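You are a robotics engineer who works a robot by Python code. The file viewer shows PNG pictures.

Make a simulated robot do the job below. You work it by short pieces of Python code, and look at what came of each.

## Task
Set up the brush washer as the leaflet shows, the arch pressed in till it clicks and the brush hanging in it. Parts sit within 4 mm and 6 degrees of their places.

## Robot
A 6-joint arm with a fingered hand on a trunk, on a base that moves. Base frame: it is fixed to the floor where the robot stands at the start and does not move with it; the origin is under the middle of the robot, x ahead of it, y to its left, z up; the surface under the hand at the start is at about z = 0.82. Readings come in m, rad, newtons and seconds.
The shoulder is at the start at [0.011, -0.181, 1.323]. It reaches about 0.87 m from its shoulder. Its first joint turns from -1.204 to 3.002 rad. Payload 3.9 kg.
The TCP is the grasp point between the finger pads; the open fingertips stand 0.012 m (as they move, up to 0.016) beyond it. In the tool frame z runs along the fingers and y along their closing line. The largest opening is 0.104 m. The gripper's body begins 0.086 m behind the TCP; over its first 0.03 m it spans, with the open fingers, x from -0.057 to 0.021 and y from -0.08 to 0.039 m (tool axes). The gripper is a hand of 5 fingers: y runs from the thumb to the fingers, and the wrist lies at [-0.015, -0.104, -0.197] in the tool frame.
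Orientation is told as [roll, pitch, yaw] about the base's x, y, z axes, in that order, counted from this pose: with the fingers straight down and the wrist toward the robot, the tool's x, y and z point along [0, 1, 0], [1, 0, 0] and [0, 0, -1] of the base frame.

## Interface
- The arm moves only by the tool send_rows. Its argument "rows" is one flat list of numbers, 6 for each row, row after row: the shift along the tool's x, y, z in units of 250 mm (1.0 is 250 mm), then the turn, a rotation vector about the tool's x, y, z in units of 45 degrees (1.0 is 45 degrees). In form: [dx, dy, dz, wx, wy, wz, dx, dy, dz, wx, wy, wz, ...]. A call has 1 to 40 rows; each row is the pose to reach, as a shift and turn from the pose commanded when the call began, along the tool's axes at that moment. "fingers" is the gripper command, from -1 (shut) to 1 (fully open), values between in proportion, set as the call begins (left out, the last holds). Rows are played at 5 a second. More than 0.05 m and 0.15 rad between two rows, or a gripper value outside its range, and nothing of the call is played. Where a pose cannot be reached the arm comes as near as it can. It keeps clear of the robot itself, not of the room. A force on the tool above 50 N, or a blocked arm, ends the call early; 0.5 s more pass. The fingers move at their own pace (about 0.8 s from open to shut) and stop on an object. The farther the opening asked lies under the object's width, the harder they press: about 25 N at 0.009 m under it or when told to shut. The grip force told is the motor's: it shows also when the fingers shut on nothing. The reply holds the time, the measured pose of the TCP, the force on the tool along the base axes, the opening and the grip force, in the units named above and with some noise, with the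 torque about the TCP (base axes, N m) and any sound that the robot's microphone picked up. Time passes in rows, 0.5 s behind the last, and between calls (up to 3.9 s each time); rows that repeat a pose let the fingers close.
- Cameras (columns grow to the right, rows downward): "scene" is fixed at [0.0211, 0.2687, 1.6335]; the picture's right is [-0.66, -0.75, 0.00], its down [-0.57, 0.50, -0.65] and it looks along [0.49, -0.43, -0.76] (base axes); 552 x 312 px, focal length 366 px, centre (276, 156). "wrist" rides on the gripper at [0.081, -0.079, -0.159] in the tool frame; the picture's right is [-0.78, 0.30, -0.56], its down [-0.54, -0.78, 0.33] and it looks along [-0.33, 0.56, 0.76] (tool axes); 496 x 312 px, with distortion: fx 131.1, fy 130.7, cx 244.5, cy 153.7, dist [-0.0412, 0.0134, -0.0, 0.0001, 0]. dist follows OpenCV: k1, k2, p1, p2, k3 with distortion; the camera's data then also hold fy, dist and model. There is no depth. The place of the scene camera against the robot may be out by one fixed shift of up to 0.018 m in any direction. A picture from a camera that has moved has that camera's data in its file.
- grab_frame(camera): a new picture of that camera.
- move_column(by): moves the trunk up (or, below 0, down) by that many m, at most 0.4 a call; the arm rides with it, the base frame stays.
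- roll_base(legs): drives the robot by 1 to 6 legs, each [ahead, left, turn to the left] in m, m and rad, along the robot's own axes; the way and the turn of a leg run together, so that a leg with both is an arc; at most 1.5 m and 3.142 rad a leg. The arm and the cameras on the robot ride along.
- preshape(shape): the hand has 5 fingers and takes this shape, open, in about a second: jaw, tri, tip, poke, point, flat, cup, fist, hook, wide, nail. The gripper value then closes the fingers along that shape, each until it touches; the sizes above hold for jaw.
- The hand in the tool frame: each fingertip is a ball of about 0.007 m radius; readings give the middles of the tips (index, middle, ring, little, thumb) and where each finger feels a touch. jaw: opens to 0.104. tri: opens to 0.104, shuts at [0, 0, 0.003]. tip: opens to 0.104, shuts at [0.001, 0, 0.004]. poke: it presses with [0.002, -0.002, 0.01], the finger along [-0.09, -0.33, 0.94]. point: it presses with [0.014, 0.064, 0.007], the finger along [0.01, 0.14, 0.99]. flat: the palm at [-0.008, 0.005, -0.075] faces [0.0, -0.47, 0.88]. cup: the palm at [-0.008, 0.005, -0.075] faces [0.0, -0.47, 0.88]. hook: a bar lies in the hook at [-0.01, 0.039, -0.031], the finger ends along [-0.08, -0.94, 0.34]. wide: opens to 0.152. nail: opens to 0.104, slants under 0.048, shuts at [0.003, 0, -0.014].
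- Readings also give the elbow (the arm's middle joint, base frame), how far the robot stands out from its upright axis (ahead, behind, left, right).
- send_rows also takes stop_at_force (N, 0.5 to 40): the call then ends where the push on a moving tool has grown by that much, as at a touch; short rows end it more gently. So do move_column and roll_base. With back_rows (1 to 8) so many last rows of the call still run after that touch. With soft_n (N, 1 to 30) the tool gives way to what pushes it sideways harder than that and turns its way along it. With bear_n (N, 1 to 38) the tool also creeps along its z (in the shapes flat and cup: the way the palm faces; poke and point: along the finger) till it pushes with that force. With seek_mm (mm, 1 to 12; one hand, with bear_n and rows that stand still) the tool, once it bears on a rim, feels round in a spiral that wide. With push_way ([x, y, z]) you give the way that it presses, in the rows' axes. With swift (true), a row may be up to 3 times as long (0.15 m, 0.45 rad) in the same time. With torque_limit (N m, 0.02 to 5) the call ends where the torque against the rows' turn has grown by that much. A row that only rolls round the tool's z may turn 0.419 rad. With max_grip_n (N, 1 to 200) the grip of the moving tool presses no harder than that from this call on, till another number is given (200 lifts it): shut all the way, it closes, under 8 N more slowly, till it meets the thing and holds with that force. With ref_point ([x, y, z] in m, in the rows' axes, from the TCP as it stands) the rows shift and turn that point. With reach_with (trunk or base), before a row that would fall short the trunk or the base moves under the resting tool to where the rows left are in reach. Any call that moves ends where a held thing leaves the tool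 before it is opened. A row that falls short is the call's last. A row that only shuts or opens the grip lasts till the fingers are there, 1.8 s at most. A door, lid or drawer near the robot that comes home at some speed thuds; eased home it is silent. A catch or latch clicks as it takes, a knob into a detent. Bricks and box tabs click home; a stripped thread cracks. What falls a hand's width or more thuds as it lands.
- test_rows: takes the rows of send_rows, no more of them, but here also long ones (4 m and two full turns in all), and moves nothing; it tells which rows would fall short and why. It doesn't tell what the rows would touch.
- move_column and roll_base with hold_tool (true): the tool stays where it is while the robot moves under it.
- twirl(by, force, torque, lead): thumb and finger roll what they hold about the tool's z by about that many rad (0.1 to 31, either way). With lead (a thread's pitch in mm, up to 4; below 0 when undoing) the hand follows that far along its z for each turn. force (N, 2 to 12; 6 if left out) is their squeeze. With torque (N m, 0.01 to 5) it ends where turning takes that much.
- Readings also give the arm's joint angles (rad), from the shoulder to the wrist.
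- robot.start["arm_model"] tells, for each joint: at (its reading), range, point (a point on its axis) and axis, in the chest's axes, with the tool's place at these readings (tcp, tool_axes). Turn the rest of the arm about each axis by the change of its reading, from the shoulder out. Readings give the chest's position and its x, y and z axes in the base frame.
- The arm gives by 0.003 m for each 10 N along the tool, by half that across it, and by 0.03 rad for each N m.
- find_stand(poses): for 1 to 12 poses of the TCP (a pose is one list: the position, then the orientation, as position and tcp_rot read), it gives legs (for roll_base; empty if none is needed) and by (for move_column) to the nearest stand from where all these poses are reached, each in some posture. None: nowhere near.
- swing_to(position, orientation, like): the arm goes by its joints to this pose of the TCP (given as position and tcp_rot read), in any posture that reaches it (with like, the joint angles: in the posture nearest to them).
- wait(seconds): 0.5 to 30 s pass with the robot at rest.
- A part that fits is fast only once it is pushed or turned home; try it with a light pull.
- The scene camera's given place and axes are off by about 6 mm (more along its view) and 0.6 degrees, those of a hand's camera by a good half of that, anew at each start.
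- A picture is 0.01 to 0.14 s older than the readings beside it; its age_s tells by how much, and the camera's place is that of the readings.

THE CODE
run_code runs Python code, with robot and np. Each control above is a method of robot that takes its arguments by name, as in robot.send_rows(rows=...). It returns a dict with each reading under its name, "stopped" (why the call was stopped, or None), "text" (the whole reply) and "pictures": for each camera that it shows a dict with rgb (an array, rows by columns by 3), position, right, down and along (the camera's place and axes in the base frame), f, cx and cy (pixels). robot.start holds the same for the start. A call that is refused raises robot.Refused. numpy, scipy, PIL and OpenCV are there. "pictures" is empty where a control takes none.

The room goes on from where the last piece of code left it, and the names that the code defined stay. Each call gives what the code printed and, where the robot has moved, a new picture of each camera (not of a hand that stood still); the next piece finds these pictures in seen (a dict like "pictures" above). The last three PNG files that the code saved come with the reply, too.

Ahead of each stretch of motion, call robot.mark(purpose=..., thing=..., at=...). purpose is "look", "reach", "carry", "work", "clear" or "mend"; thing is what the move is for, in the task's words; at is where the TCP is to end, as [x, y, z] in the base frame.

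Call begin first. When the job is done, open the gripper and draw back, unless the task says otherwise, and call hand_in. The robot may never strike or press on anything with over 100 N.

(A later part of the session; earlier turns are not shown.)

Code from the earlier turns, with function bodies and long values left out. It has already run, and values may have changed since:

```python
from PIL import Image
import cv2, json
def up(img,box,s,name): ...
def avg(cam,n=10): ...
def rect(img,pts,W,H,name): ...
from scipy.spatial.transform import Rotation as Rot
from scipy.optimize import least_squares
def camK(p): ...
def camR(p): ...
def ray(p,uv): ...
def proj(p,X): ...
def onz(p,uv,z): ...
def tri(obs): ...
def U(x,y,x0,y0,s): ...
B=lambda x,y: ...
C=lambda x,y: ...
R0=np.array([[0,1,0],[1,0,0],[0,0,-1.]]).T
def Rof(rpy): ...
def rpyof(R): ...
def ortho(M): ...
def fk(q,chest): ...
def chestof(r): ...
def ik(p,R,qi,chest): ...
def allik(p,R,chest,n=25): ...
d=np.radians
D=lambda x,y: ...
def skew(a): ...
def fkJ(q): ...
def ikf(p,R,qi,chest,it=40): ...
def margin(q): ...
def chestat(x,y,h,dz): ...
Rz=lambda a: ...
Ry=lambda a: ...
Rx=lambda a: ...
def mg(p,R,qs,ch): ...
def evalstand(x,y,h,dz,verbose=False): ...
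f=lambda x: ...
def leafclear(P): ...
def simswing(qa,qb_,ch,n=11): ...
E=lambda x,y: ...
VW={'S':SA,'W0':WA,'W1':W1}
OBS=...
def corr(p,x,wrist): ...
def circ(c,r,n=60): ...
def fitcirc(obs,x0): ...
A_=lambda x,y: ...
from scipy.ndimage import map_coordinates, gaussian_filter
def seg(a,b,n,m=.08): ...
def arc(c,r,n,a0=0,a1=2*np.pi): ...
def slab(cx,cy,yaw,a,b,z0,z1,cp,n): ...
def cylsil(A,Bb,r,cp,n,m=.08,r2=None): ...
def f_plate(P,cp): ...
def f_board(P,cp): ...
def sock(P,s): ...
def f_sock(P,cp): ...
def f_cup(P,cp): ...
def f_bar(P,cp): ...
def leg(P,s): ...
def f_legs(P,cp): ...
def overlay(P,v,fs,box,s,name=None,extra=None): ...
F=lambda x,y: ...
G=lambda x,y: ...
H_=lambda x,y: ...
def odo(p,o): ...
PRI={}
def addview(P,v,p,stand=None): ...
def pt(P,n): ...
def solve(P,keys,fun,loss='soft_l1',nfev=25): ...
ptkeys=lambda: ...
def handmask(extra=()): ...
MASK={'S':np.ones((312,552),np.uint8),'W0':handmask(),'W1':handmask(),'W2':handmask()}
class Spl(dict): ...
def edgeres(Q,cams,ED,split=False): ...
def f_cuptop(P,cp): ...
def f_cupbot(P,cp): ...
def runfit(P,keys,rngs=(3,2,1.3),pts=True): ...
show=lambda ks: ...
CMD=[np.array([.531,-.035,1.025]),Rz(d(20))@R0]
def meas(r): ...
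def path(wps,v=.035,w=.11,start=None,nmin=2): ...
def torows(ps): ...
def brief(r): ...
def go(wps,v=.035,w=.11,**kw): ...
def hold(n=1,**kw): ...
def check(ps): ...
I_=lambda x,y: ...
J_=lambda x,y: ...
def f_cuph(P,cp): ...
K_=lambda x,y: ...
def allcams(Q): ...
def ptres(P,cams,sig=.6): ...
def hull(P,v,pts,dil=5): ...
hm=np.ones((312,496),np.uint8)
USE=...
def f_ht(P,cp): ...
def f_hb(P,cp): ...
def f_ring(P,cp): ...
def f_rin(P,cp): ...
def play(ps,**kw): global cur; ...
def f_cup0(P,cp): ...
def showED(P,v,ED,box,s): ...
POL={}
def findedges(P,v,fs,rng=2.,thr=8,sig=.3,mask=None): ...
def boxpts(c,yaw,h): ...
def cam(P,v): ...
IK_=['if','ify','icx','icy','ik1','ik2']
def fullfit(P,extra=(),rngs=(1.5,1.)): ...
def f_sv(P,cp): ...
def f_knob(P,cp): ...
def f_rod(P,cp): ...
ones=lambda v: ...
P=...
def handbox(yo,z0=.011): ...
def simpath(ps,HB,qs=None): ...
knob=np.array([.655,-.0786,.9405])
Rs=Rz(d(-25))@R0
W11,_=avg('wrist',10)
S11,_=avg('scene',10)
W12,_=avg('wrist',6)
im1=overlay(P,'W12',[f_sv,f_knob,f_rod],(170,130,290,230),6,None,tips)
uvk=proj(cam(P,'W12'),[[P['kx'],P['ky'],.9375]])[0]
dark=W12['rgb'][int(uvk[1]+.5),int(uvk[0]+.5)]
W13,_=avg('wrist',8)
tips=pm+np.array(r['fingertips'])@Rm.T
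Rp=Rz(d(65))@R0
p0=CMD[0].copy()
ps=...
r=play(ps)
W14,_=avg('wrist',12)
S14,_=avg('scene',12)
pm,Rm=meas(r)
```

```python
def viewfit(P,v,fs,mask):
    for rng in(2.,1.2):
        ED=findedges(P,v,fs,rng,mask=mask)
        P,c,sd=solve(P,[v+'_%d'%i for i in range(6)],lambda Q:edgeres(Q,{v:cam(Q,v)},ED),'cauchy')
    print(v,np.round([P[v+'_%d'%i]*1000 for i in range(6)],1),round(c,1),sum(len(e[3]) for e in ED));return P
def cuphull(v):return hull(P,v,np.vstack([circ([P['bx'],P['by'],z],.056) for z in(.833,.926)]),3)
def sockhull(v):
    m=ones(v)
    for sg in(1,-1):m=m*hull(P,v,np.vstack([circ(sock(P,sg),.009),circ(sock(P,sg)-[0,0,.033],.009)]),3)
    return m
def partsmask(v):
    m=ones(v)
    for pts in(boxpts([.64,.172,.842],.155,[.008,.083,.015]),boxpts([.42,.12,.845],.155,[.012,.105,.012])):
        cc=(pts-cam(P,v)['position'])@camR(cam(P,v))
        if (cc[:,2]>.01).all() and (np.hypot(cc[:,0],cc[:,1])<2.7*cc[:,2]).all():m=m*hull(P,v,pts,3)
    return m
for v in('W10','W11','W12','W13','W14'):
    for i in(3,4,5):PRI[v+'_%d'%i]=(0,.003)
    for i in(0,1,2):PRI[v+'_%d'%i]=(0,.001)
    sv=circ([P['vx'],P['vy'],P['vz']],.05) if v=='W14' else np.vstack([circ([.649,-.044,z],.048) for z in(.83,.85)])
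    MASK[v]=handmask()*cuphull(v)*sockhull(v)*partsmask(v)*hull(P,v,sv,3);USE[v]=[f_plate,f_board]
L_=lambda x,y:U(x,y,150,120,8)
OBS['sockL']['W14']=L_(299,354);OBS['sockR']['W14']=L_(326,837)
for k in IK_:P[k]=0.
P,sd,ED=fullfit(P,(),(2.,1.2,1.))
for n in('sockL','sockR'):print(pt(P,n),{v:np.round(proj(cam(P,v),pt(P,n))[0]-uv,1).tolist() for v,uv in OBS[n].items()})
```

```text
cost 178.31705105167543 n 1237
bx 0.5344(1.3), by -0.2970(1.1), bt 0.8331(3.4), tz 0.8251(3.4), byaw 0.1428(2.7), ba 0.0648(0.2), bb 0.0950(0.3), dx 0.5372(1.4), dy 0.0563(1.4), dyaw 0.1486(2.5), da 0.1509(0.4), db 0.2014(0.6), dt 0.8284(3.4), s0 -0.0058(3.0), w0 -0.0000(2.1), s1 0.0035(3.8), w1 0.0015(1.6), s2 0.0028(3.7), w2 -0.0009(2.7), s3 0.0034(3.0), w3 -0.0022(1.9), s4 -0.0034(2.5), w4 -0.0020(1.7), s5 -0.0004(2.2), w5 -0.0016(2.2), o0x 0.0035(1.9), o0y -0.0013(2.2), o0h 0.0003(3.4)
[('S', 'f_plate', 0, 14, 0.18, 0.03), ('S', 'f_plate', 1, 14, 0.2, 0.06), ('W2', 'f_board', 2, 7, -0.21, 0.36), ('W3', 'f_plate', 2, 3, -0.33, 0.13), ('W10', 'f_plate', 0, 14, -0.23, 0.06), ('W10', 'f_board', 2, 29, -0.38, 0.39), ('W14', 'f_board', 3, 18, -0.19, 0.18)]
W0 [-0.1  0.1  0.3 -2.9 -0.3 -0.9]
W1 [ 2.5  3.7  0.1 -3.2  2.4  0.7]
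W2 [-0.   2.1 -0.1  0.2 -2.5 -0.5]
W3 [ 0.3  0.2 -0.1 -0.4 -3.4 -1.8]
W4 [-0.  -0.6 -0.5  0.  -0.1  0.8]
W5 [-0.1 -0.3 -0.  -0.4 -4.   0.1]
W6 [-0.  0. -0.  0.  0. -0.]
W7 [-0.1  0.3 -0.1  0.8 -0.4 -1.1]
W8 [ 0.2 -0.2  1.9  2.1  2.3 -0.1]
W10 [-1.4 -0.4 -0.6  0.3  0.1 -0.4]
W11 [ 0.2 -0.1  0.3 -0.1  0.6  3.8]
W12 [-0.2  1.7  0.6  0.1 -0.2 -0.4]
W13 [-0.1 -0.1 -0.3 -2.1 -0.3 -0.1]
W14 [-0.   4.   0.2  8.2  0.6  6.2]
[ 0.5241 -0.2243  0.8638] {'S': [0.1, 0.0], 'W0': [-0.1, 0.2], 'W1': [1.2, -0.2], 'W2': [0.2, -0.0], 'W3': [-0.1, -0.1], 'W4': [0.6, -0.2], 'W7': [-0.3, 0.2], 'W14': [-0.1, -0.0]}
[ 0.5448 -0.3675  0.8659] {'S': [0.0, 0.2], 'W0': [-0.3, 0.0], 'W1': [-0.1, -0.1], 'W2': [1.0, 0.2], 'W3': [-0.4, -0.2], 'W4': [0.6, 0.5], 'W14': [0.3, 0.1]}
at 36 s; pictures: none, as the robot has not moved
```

```python
cs=allcams(P)
def svR(P):return Rot.from_rotvec([P['vtx'],P['vty'],0]).as_matrix()@Rz(P['vyaw'])
def f_sv2(P,cp):
    p,t=arc([0,0,0],P['vr'],48);R=svR(P);return [(p@R.T+[P['vx'],P['vy'],P['vz']],t@R.T)]
def f_rod2(P,cp):
    R=svR(P);c=np.array([P['vx'],P['vy'],P['vz']]);return cylsil(c+R@[P['vo'],0,.005],c+R@[P['vo'],0,.07],P['rr'],cp,10)
POL['f_rod2']=([0,0,1],lambda P,j,p:(lambda R,c:c+R@[P['vo'],0,(R.T@(p-c).T)[2].mean()]+0*p)(svR(P),np.array([P['vx'],P['vy'],P['vz']])))
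POL['f_sv2']=([-.7,0,1],lambda P,j,p:np.array([P['vx'],P['vy'],P['vz']]))
held={k:P[k] for k in('vx','vy','vz')}
P.update(vx=.6495,vy=-.045,vz=.849,vr=.0445,vtx=0,vty=0,vyaw=d(-81),vo=.035,rr=.003)
for rng in(2.,1.2):
    ED=sum([findedges(P,v,[f_sv2,f_rod2],rng,mask=ones(v),thr=5) for v in('S7','W7','W8','W10','W11','W12')],[])
    P,c,sd=solve(P,'vx vy vz vr vyaw vo rr'.split(),lambda Q:edgeres(Q,cs,ED),'cauchy')
show('vx vy vz vr vyaw vo rr'.split());im0=overlay(P,'W12',[f_sv2,f_rod2],(165,150,255,225),8)
P.update(held);P.update(vyaw=d(9));PRI.update(vtx=(0,.05),vty=(0,.05))
kn=lambda Q:np.array([Q['vx'],Q['vy'],Q['vz']])+svR(Q)@[Q['vo'],0,.9375-.849]
for rng in(2.,1.2,1.):
    ED=sum([findedges(P,v,[f_sv2,f_rod2],rng,mask=ones(v),thr=5) for v in('S14','W14')],[])
    P,c,sd=solve(P,'vx vy vz vyaw vtx vty'.split(),lambda Q:np.r_[edgeres(Q,cs,ED),(kn(Q)-(pm+Rm@[-.002,0,.003]))/.0015],'cauchy')
for k in('vtx','vty'):PRI.pop(k)
show('vx vy vz vyaw vtx vty'.split());print(kn(P),pm)
def f_rim(P,cp):return [arc([P['hx'],P['hy'],P['hz']],P['cri'],48)]
POL['f_rim']=([1,0,0],lambda P,j,p:np.array([P['hx'],P['hy'],P['hz']]))
for rng in(1.5,1.):
    ED=findedges(P,'S11',[f_rim],rng,mask=ones('S11'))+findedges(P,'W10',[f_rim],rng,mask=hm)+findedges(P,'W11',[f_rim],rng,mask=hm)+findedges(P,'W14',[f_rim],rng,mask=hull(P,'W14',circ([P['vx'],P['vy'],P['vz']],.046),3))
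    P,c,sd=solve(P,'hx hy hz cri'.split(),lambda Q:edgeres(Q,cs,ED),'cauchy')
show('hx hy hz cri bx by'.split())
Image.fromarray(np.hstack([im0,overlay(P,'W14',[f_sv2,f_rod2,f_rim],(160,155,250,230),8)])).save('a.png')
Image.fromarray(np.hstack([overlay(P,'S14',[f_sv2,f_rod2,f_rim],(280,70,340,140),11),overlay(P,'S11',[f_rim],(280,70,340,140),11)])).save('b.png')
```

```text
vx 0.6475(0.1), vy -0.0452(0.1), vz 0.8484(0.2), vr 0.0457(0.1), vyaw -1.3886(6.5), vo 0.0352(0.2), rr 0.0034(0.1)
vx 0.5396(0.3), vy -0.3014(0.2), vz 0.9617(0.4), vyaw 0.0387(17.4), vtx -0.1100(8.0), vty -0.0563(8.3)
[ 0.5697 -0.2902  1.0514] [ 0.5711 -0.2917  1.0555]
hx 0.5345(0.3), hy -0.2975(0.4), hz 0.9257(0.4), cri 0.0491(0.2), bx 0.5344(0.0), by -0.2970(0.0)
at 36 s; pictures: a.png, b.png
```

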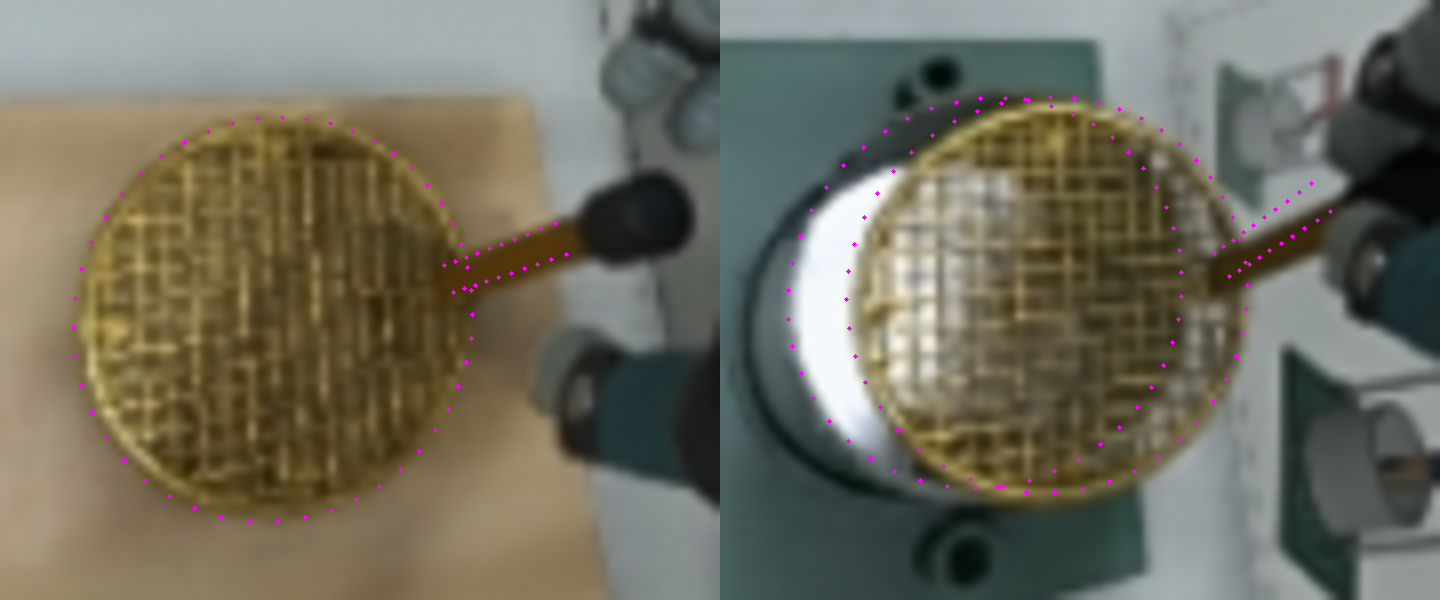

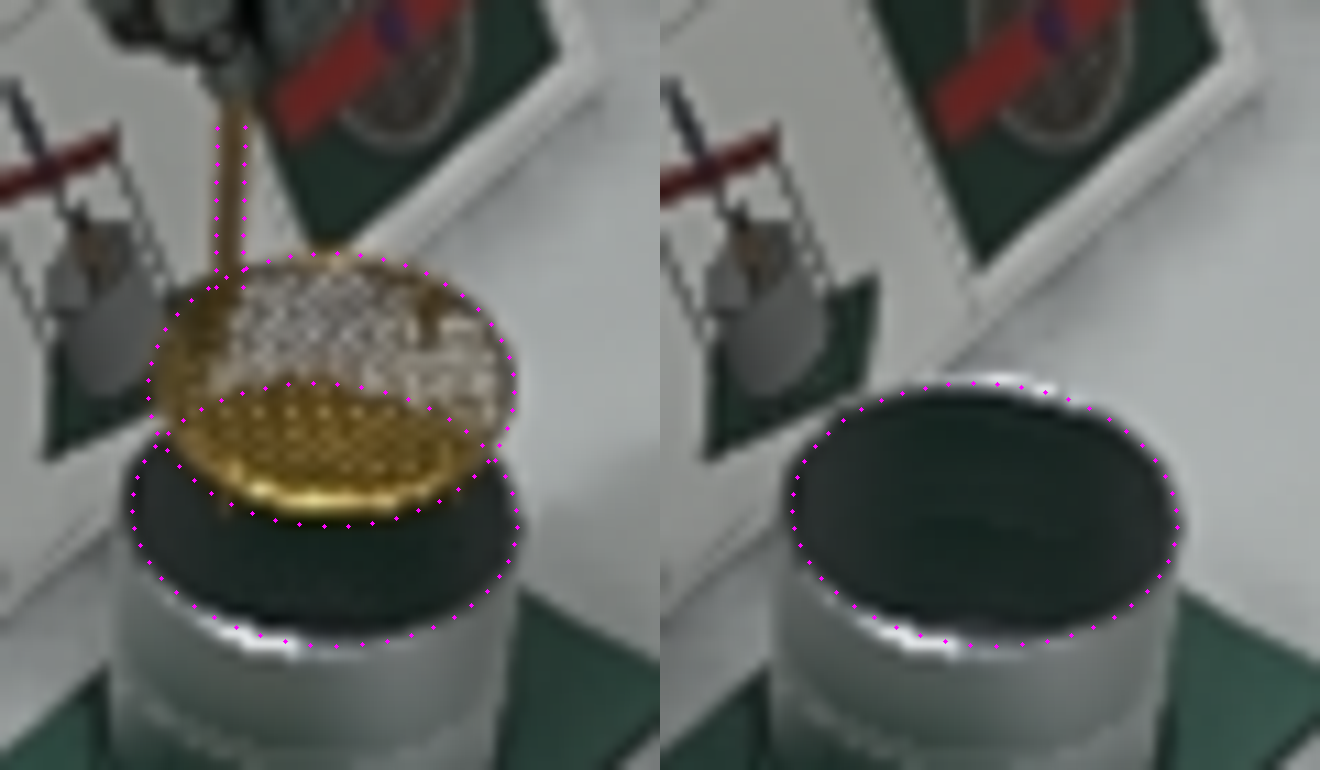

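```python
def yel(img):
    a=img.astype(float);return np.clip(((a[...,0]+a[...,1])/2-a[...,2])/(a.sum(2)/3+20)*300,0,255).astype(np.uint8)
z=lambda a,s:cv2.resize(a,None,fx=s,fy=s,interpolation=cv2.INTER_CUBIC)
Image.fromarray(np.hstack([z(W13['rgb'][155:230,165:255],9),z(W14['rgb'][155:230,165:255],9)])).save('a.png')
Image.fromarray(np.hstack([z(S14['rgb'][65:135,285:335],14),np.dstack([z(yel(S14['rgb'])[65:135,285:335],14)]*3)])).save('b.png')
```

```text
at 36 s; pictures: a.png, b.png
```

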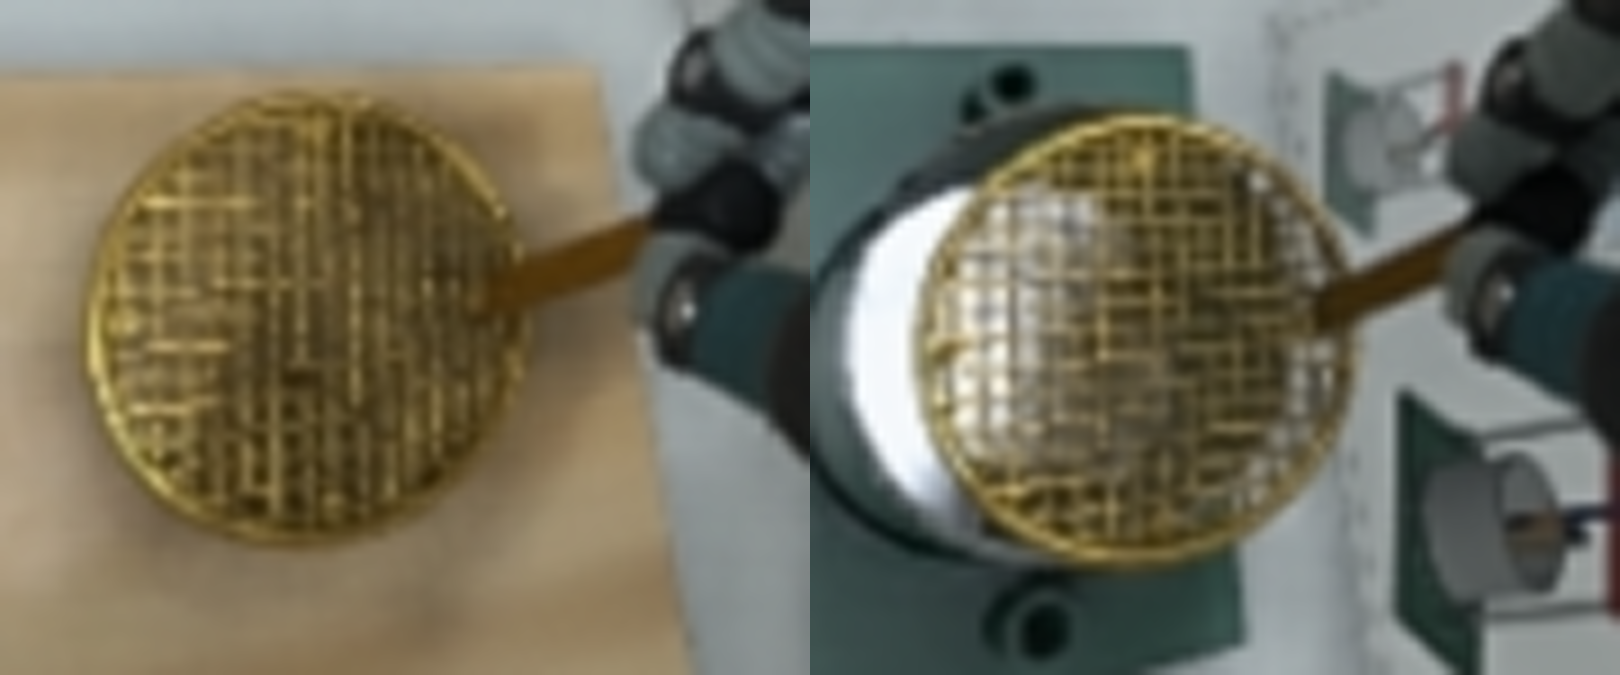

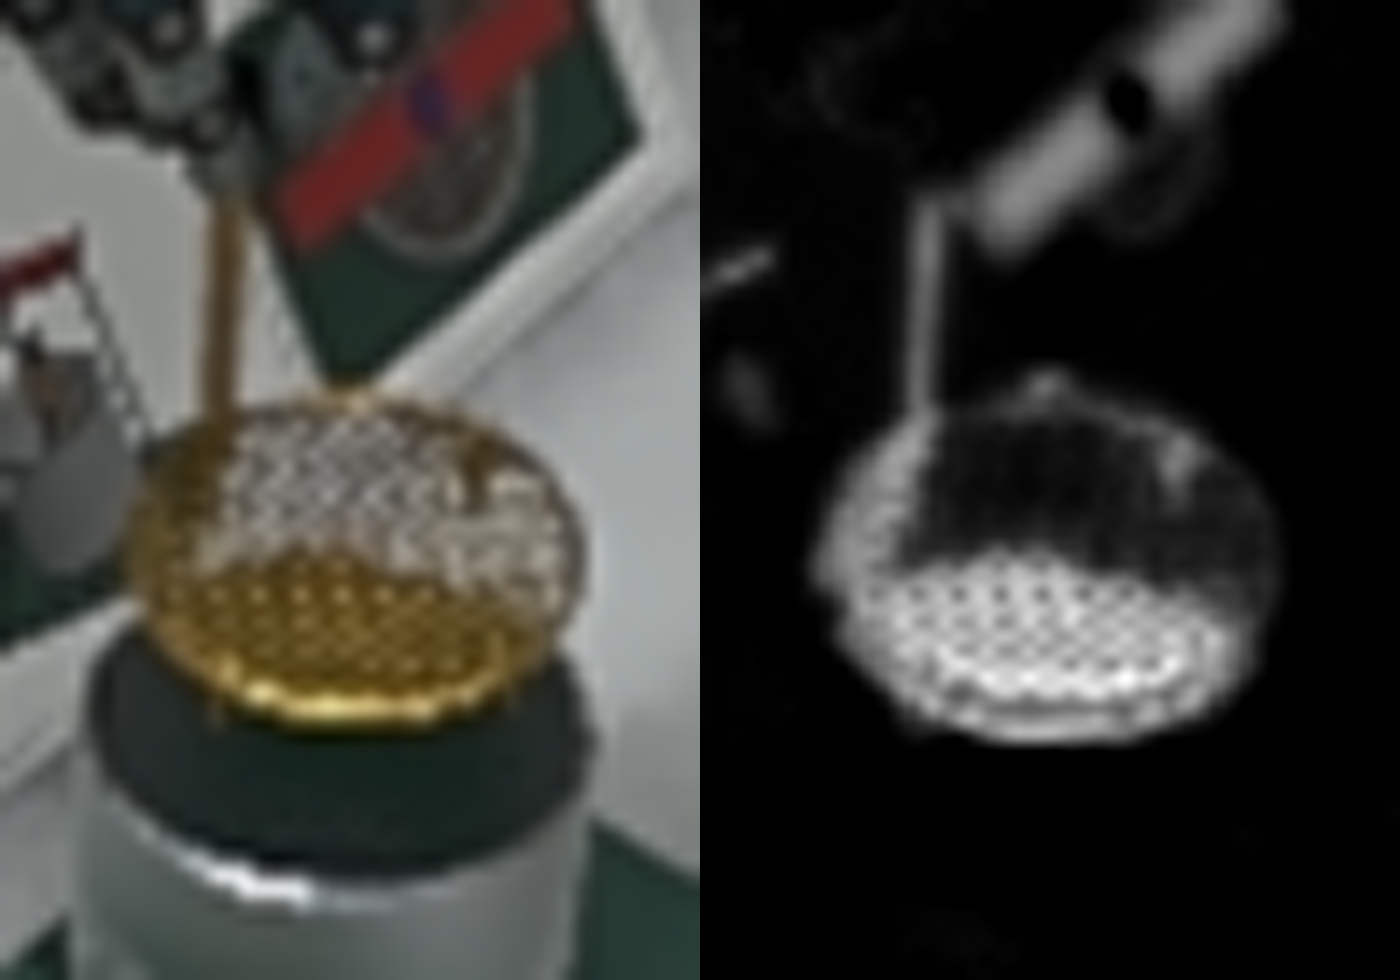

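```python
M_=lambda x,y:U(x,y,165,155,9);N_=lambda x,y:U(x,y,285,65,14)
dat={'W13':dict(rim=[M_(*a) for a in[(92,340),(310,97),(522,320),(310,538),(150,165),(470,180),(460,475),(150,485)]],feet={180:M_(120,325),90:M_(312,128)},rod=[M_(495,293),M_(640,238)]),
'W14':dict(rim=[M_(*a) for a in[(113,350),(335,122),(542,335),(335,560),(180,188),(490,195),(485,495),(175,500)]],feet={180:M_(135,350),90:M_(333,158)},rod=[M_(515,312),M_(630,252)]),
'S14':dict(rim=[N_(*a) for a in[(137,545),(350,403),(578,560),(370,712),(200,440),(510,450),(520,665),(215,662)]],feet={90:N_(232,668),270:N_(470,450),180:N_(495,655)},rod=[N_(229,220),N_(220,400)])}
def polyd(pl,uv):
    a=pl[:-1];dd=pl[1:]-a;s=np.clip(((uv-a)*dd).sum(1)/(dd*dd).sum(1),0,1);e=uv-a-s[:,None]*dd;i=np.argmin((e*e).sum(1));return (dd[i,0]*e[i,1]-dd[i,1]*e[i,0])/np.linalg.norm(dd[i])
def svres(x,g,c,D_):
    R=Rot.from_rotvec([x[3],x[4],0]).as_matrix()@Rz(x[5]);T=lambda p:np.atleast_2d(p)@R.T+x[:3]
    pl=proj(c,T(np.vstack([circ([0,0,0],g[0],120),[[g[0],0,0]]])));o=[polyd(pl,np.array(uv)) for uv in D_['rim']]
    for a,uv in D_['feet'].items():o+=list(proj(c,T([g[1]*np.cos(d(a)),g[1]*np.sin(d(a)),0]))[0]-uv)
    pl=proj(c,T([[.0352,0,h] for h in np.linspace(-.03,.12,20)]));o+=[polyd(pl,np.array(uv)) for uv in D_['rod']]
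    return np.array(o)/.35
s=least_squares(lambda x:svres([x[0],x[1],.8484,0,0,x[2]],x[3:],cs['W13'],dat['W13']),[.6475,-.045,-1.4,.044,.037]);print(s.x,s.cost);g=s.x[3:]
print('knob then',s.x[:2]+.0352*np.array([np.cos(s.x[2]),np.sin(s.x[2])]))
Pn=dict(P);Pn.update({'W14_%d'%i:0 for i in range(6)})
knb=lambda x:x[:3]+Rot.from_rotvec([x[3],x[4],0]).as_matrix()@Rz(x[5])@[.0352,0,.089]
for nm,cw,useS in(('both',cs['W14'],1),('wrist raw',cam(Pn,'W14'),0),('both raw',cam(Pn,'W14'),1)):
    s=least_squares(lambda x:np.r_[svres(x,g,cw,dat['W14']),svres(x,g,cs['S14'],dat['S14'])*useS,(knb(x)-(pm+Rm@[-.002,0,.003]))/.002],[.538,-.3,.962,0,0,.15])
    print(nm,s.x[:3],np.degrees(s.x[3:]),s.cost,knb(s.x))
```

```text
[ 0.647  -0.0446 -1.4542  0.0439  0.038 ] 8.99089165286324
knob then [ 0.6511 -0.0795]
both [ 0.5408 -0.3043  0.9611] [-3.219  -2.191   6.0822] 28.27099914029616 [ 0.5723 -0.2956  1.051 ]
wrist raw [ 0.5396 -0.3036  0.9644] [-4.4622 -1.4945  5.8458] 10.87859171711726 [ 0.5723 -0.293   1.0537]
both raw [ 0.5402 -0.3033  0.9622] [-3.3458 -2.4046  6.121 ] 26.418885733403844 [ 0.5715 -0.2943  1.0522]
at 36 s; pictures: none, as the robot has not moved
```

```python
Rp2=Rot.from_rotvec(d(np.array([3.5,2.1,0]))).as_matrix()@Rz(d(2))@Rp
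pt1=CMD[0]+[-.0033,.001,0]
ps=path([(pt1+[0,0,-.012],Rp2),(pt1+[0,0,-.026],Rp2)],v=.012,w=.04);check(ps)
r=play(ps)
W15,_=avg('wrist',12);S15,_=avg('scene',12);addview(P,'W15',W15);VW['S15']=S15
pm,Rm=meas(r)
P.update(vx=.5345,vy=-.2975,vz=.9375,vtx=0,vty=0,vyaw=d(8.2))
Image.fromarray(np.hstack([z(W15['rgb'][155:230,165:255],9),overlay(P,'W15',[f_sv2,f_rim],(165,155,255,230),9)])).save('a.png')
Image.fromarray(np.hstack([z(S15['rgb'][65:135,285:335],14),overlay(P,'S15',[f_sv2,f_rim],(285,65,335,135),14)])).save('b.png')
```

```text
every row is in reach
fingertips at the last pose, as now bent (base frame): [[0.562, -0.281, 1.026], [0.581, -0.284, 1.025], [0.592, -0.307, 1.093], [0.602, -0.314, 1.097], [0.563, -0.301, 1.026]]
{'stopped': None, 't': 37.3, 'position': [0.57, -0.2903, 1.0292], 'tcp_rot': [0.058, -0.043, 1.17], 'wrist_force': [-0.9, -0.7, -1.2], 'ft_torque': [0.02, 0.03, 0.01], 'grip_width': 0.0061, 'grasp_force': 12.4, 'joint angles': [0.717, 0.946, 0.0, 0.97, 1.384, -1.716, -1.196]}
fingertips: [[0.0077, 0.0036, 0.0037], [-0.0092, 0.01, 0.0039], [-0.0251, -0.0046, -0.0658], [-0.0366, -0.0066, -0.0714], [-0.0006, -0.0137, 0.0021]]
touch: [[0.0038, 0.002, 0.0043], [-0.0071, 0.0063, 0.0033], -, -, [-0.0016, -0.0088, 0.0031]]
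joints allow a turn about the tool's z of: [2.793, -0.175]
at 37 s; pictures: scene, wrist, a.png, b.png
```

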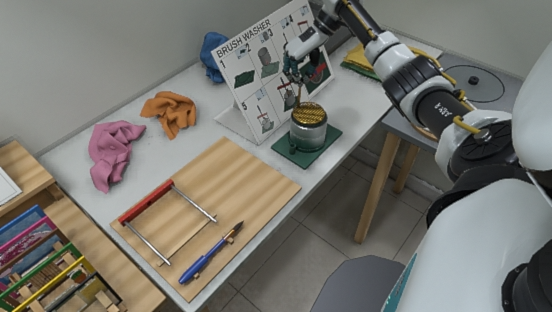

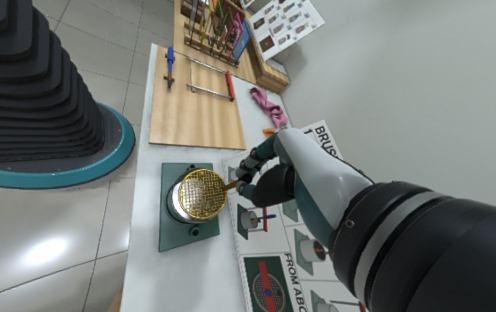

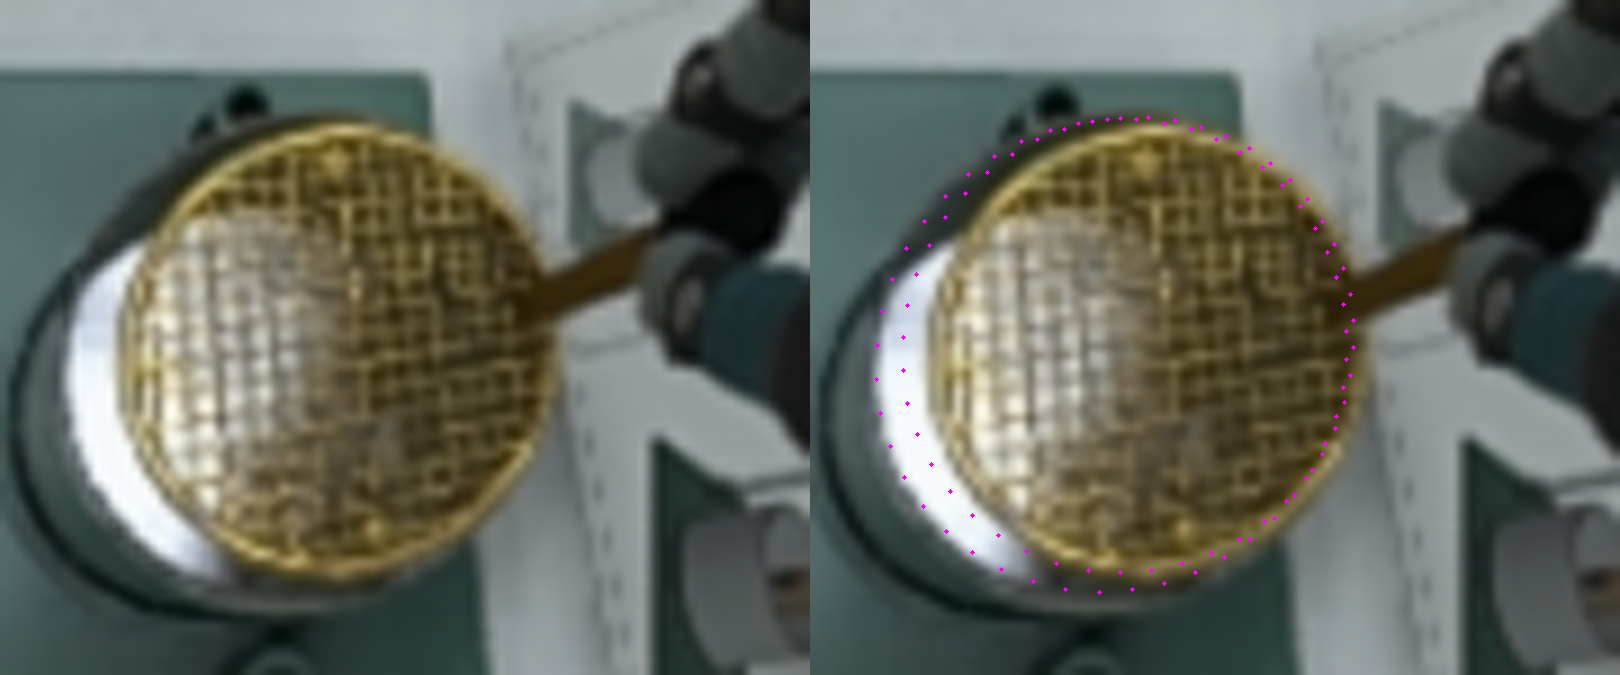

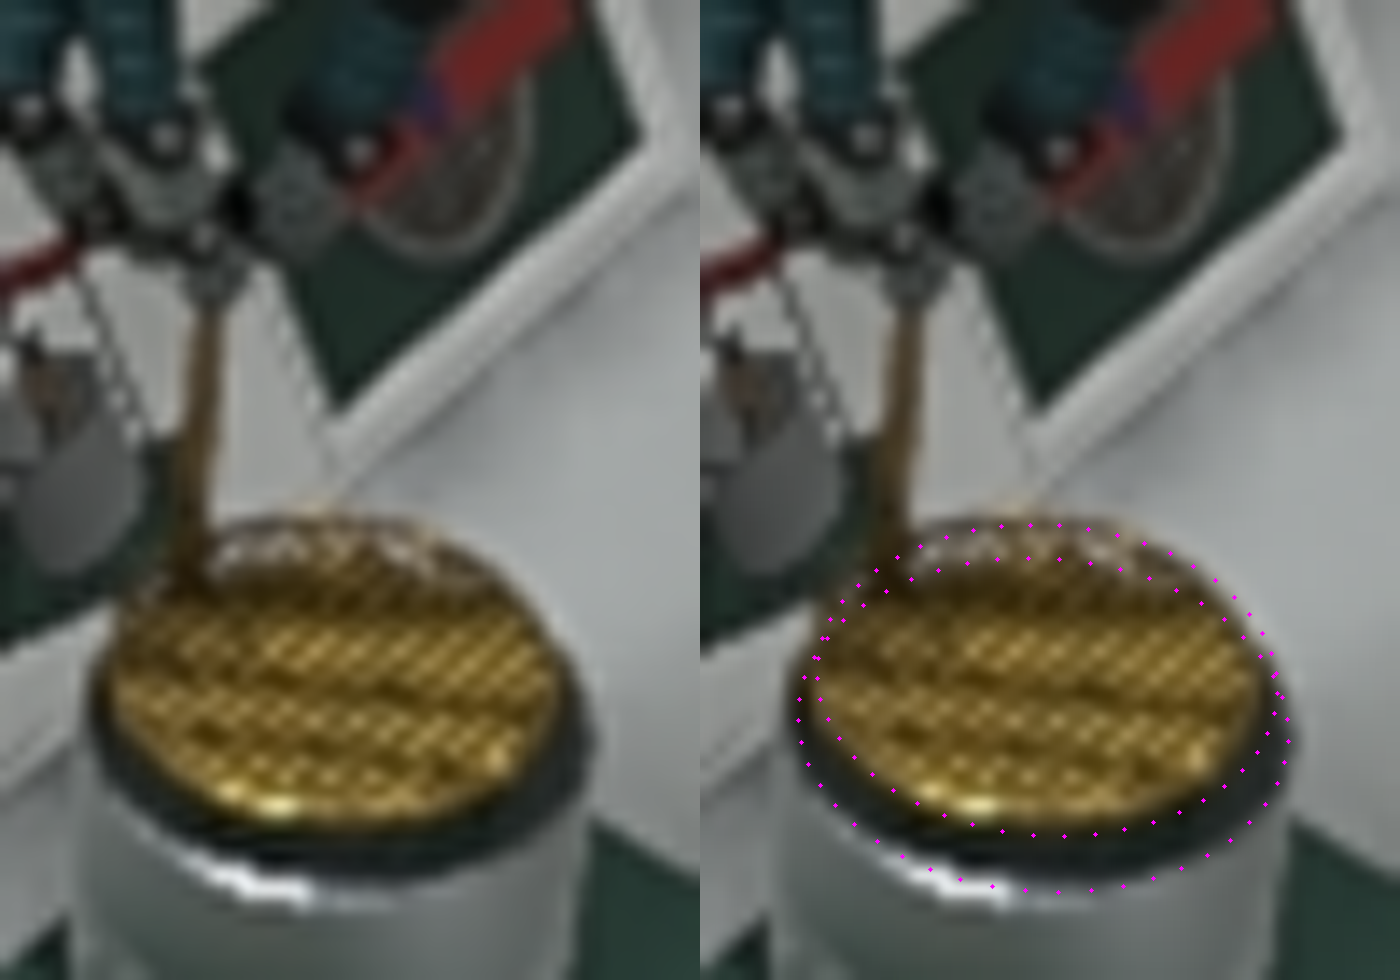

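```python
Rp3=Rot.from_rotvec(d(np.array([0,2.,0]))).as_matrix()@Rp2
pt2=CMD[0]+[-.0012,-.0005,0]
ps=path([(pt2+[0,0,-.005],Rp3),(pt2+[0,0,-.02],Rp3),(np.r_[pt2[:2],.943],Rp3)],v=.012,w=.03);check(ps)
r=play(ps,stop_at_force=3)
W16,_=avg('wrist',12);S16,_=avg('scene',12);addview(P,'W16',W16);VW['S16']=S16
P.update(vz=.8565)
Image.fromarray(np.hstack([z(W16['rgb'][135:245,155:275],6),overlay(P,'W16',[f_sv2,f_rim],(155,135,275,245),6)])).save('a.png')
Image.fromarray(z(S16['rgb'][65:175,270:350],9)).save('b.png')
```

```text
every row is in reach
fingertips at the last pose, as now bent (base frame): [[0.561, -0.283, 0.939], [0.579, -0.284, 0.937], [0.593, -0.307, 1.005], [0.603, -0.314, 1.009], [0.562, -0.303, 0.938]]
{'stopped': "stopped in row 10: the force on the tool changed by as much as was asked; the commanded pose now lies on the row's line, as far along as the tool got", 't': 41.7, 'position': [0.5694, -0.2908, 0.9485], 'tcp_rot': [0.089, -0.03, 1.17], 'wrist_force': [-0.4, -0.6, 0.0], 'ft_torque': [-0.03, -0.04, 0.02], 'grip_width': 0.0066, 'grasp_force': 11.5, 'joint angles': [0.829, 0.824, 0.0, 0.62, 1.199, -1.644, -1.44]}
fingertips: [[0.0077, 0.0036, 0.0037], [-0.0084, 0.0101, 0.0034], [-0.0251, -0.0046, -0.0658], [-0.0366, -0.0066, -0.0714], [-0.0012, -0.0131, 0.0026]]
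touch: [[0.0034, 0.0029, 0.0024], [-0.0065, 0.0066, 0.0035], -, -, [-0.0021, -0.0077, 0.0032]]
joints allow a turn about the tool's z of: [3.316, 0.0]
stopped in row 10: the force on the tool changed by as much as was asked; the commanded pose now lies on the row's line, as far along as the tool got
at 42 s; pictures: scene, wrist, a.png, b.png
```

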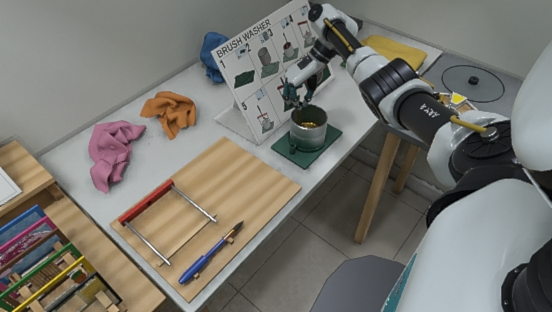

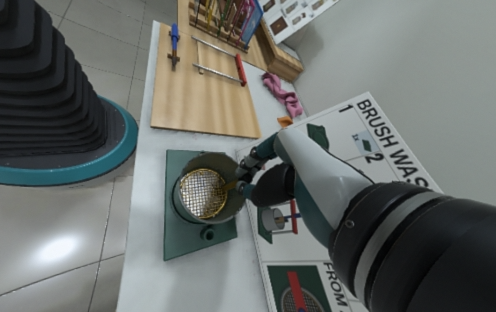

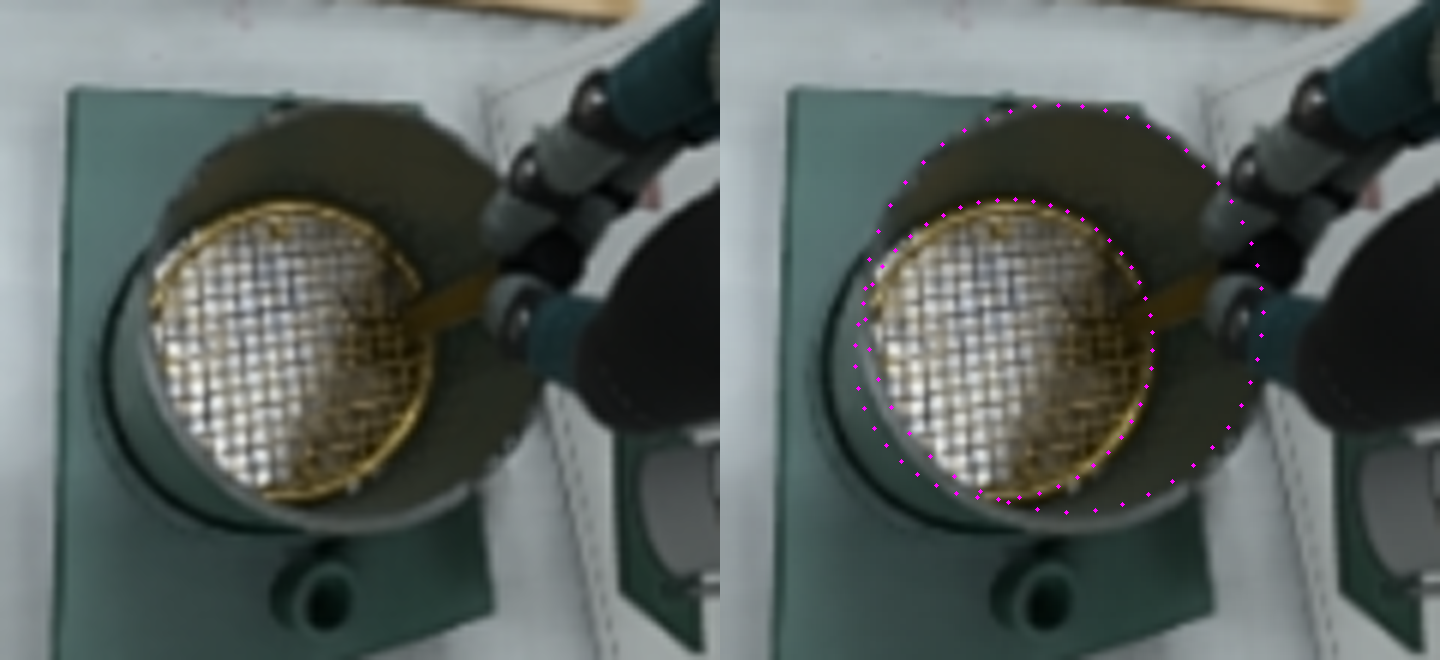

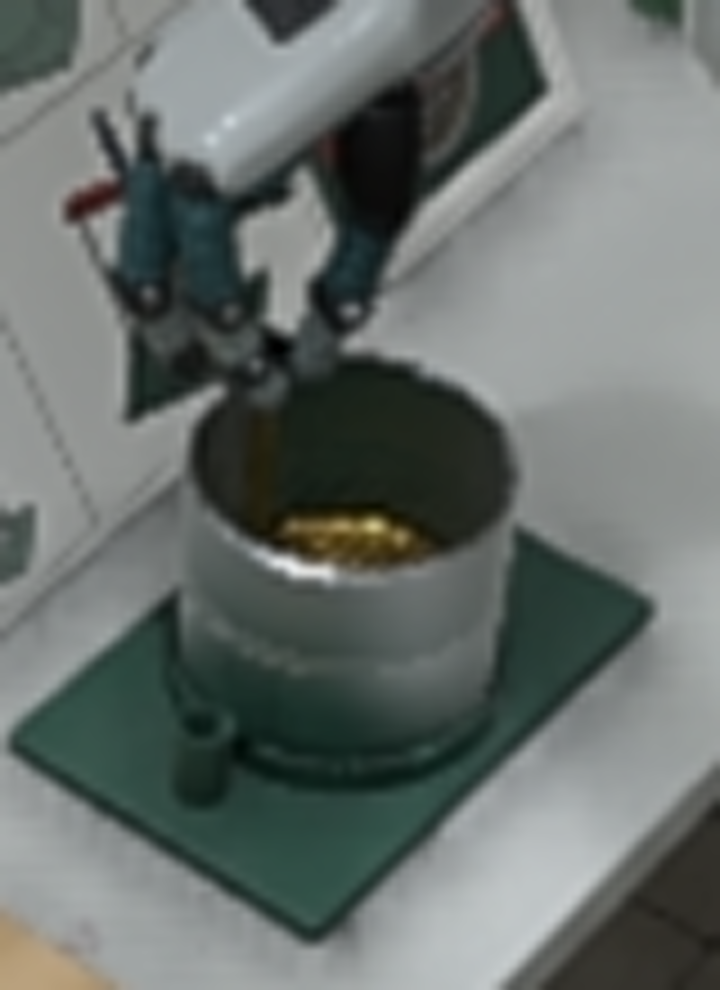

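```python
def topview(c,img,cen,zz,yaw,half=.06,n=720):
    t=np.linspace(half,-half,n);a,b=np.meshgrid(t,t,indexing='ij')
    X=np.stack([a,b,0*a],-1).reshape(-1,3)@Rz(yaw).T+[cen[0],cen[1],zz]
    uv=proj(c,X).reshape(n,n,2).astype(np.float32);o=cv2.remap(img,uv[...,0],uv[...,1],cv2.INTER_CUBIC)
    cv2.line(o,(n//2,0),(n//2,n),(255,0,255),1);cv2.line(o,(0,n//2),(n,n//2),(255,0,255),1);return o
for i in range(6):PRI['W16_%d'%i]=(0,.001 if i<3 else .003)
MASK['W16']=handmask()*cuphull('W16')*sockhull('W16')*partsmask('W16')
P=viewfit(P,'W16',[f_plate,f_board],MASK['W16']);USE['W16']=[f_plate,f_board]
Image.fromarray(np.hstack([topview(cam(P,'W16'),W16['rgb'],(P['bx'],P['by']),.8565,P['byaw']),topview(cam(P,'W12'),W12['rgb'],(.6475,-.045),.8484,d(-81.5))])).save('a.png')
```

```text
W16 [-1.5 -2.3  0.2 -2.1  2.2 -2.9] 11.5 117
at 42 s; pictures: a.png
```

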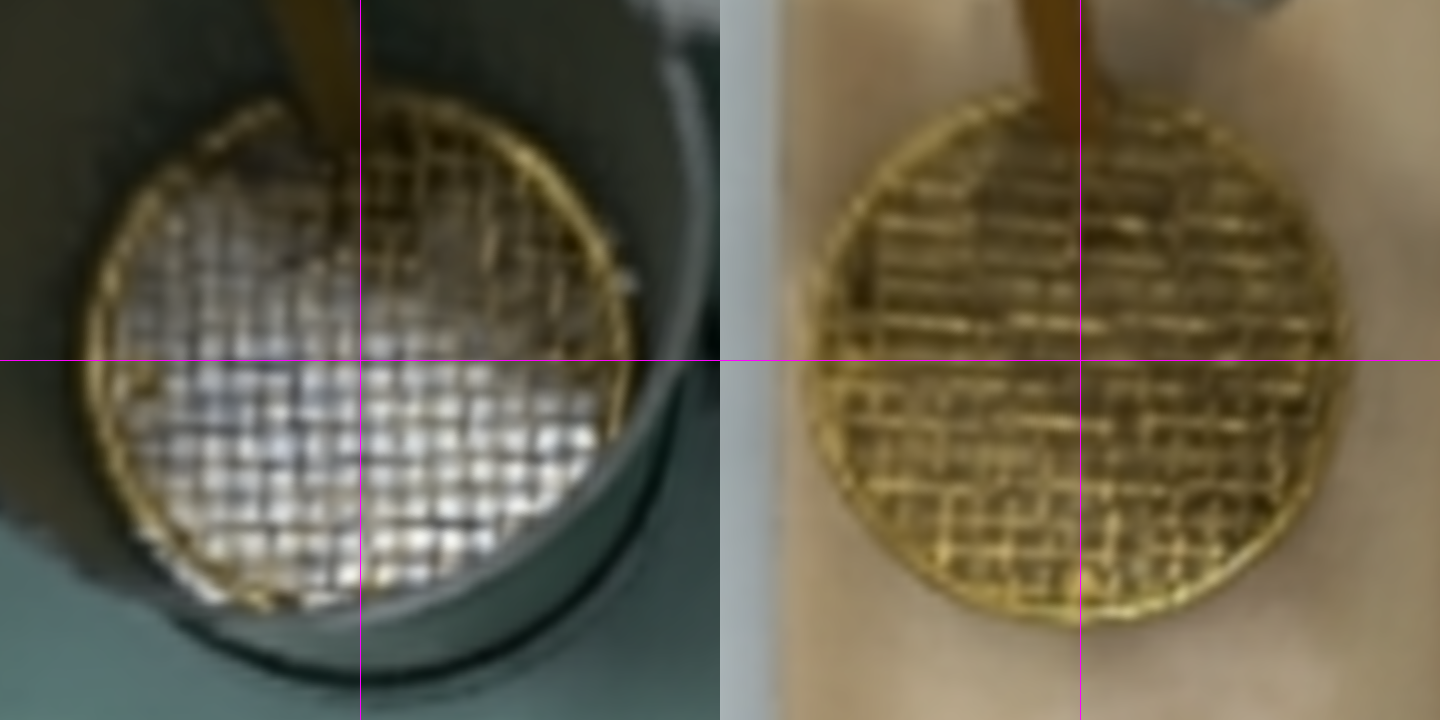

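```python
def gridang(c,img,cen,zz,yaw):
    t=np.arange(-.036,.036,.0004);a,b=np.meshgrid(t,t,indexing='ij');X=np.stack([a,b,0*a],-1).reshape(-1,3)@Rz(yaw).T+[cen[0],cen[1],zz]
    uv=proj(c,X);I=map_coordinates(img.astype(float).mean(2),[uv[:,1],uv[:,0]],order=3).reshape(a.shape);I=(I-gaussian_filter(I,8))*np.clip(1-(a*a+b*b)/.036**2,0,1)
    o=[]
    for base in(0,90):
        best=max((abs((I*np.exp(2j*np.pi*(a*np.cos(d(t_+base))+b*np.sin(d(t_+base)))/L)).sum()),t_,L) for t_ in np.arange(-8,8.1,.25) for L in np.arange(.005,.0062,.0001));o.append(np.round(best[1:],4))
    return o
print(gridang(cam(P,'W16'),W16['rgb'],(P['bx'],P['by']),.8565,P['byaw']),gridang(cam(P,'W12'),W12['rgb'],(.6475,-.045),.8484,P['dyaw']-np.pi/2))
# arch on the board
cs=allcams(P)
P.update(ax=.6365,ay=.170,ayaw=.15,aa=.005,ab=.081,at=.853,lz=.841,lr=.004,ll=.172,sd=.0722)
POL['f_bar']=([-.5,1,0],lambda P,j,p:np.array([P['ax'],P['ay'],.84]))
def f_legs(P,cp):return sum([cylsil(*leg(P,s),P['lr'],cp,14,.15) for s in(1,-1)],[])
POL['f_legs']=([1,0,-1],lambda P,j,p:(lambda A,Bb:A+np.outer((p-A)@(Bb-A)/((Bb-A)@(Bb-A)),Bb-A))(*leg(P,1 if j<2 else -1)))
vs=('S','W2','W3','W4','W5','W10','W11','W12','W16')
for rng in(3,2.,1.2):
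    ED=sum([findedges(P,v,[f_bar,f_legs],rng,mask=ones(v)) for v in vs],[])
    P,c,sd=solve(P,'ax ay ayaw aa ab at lz lr sd'.split(),lambda Q:edgeres(Q,cs,ED),'cauchy')
show('ax ay ayaw aa ab at lz lr sd dt'.split());print(pt(P,'legL'),pt(P,'legR'),pt(P,'hole'))
overlay(P,'W5',[f_bar,f_legs],(110,30,260,145),8,'a.png');overlay(P,'W12',[f_bar,f_legs],(0,160,150,312),7,'b.png');overlay(P,'W10',[f_bar,f_legs],(0,15,150,180),7,'c.png')
```

```text
[array([2.    , 0.0056]), array([0.25  , 0.0057])] [array([-0.25  ,  0.0055]), array([2.5   , 0.0057])]
ax 0.6417(0.1), ay 0.1733(0.1), ayaw 0.1473(0.9), aa 0.0049(0.1), ab 0.0809(0.1), at 0.8537(0.2), lz 0.8434(0.2), lr 0.0036(0.1), sd 0.0722(0.1), dt 0.8284(0.0)
[0.4539 0.2183 0.8445] [0.4745 0.0748 0.8469] [0.6333 0.1723 0.8462]
at 42 s; pictures: a.png, b.png, c.png
```

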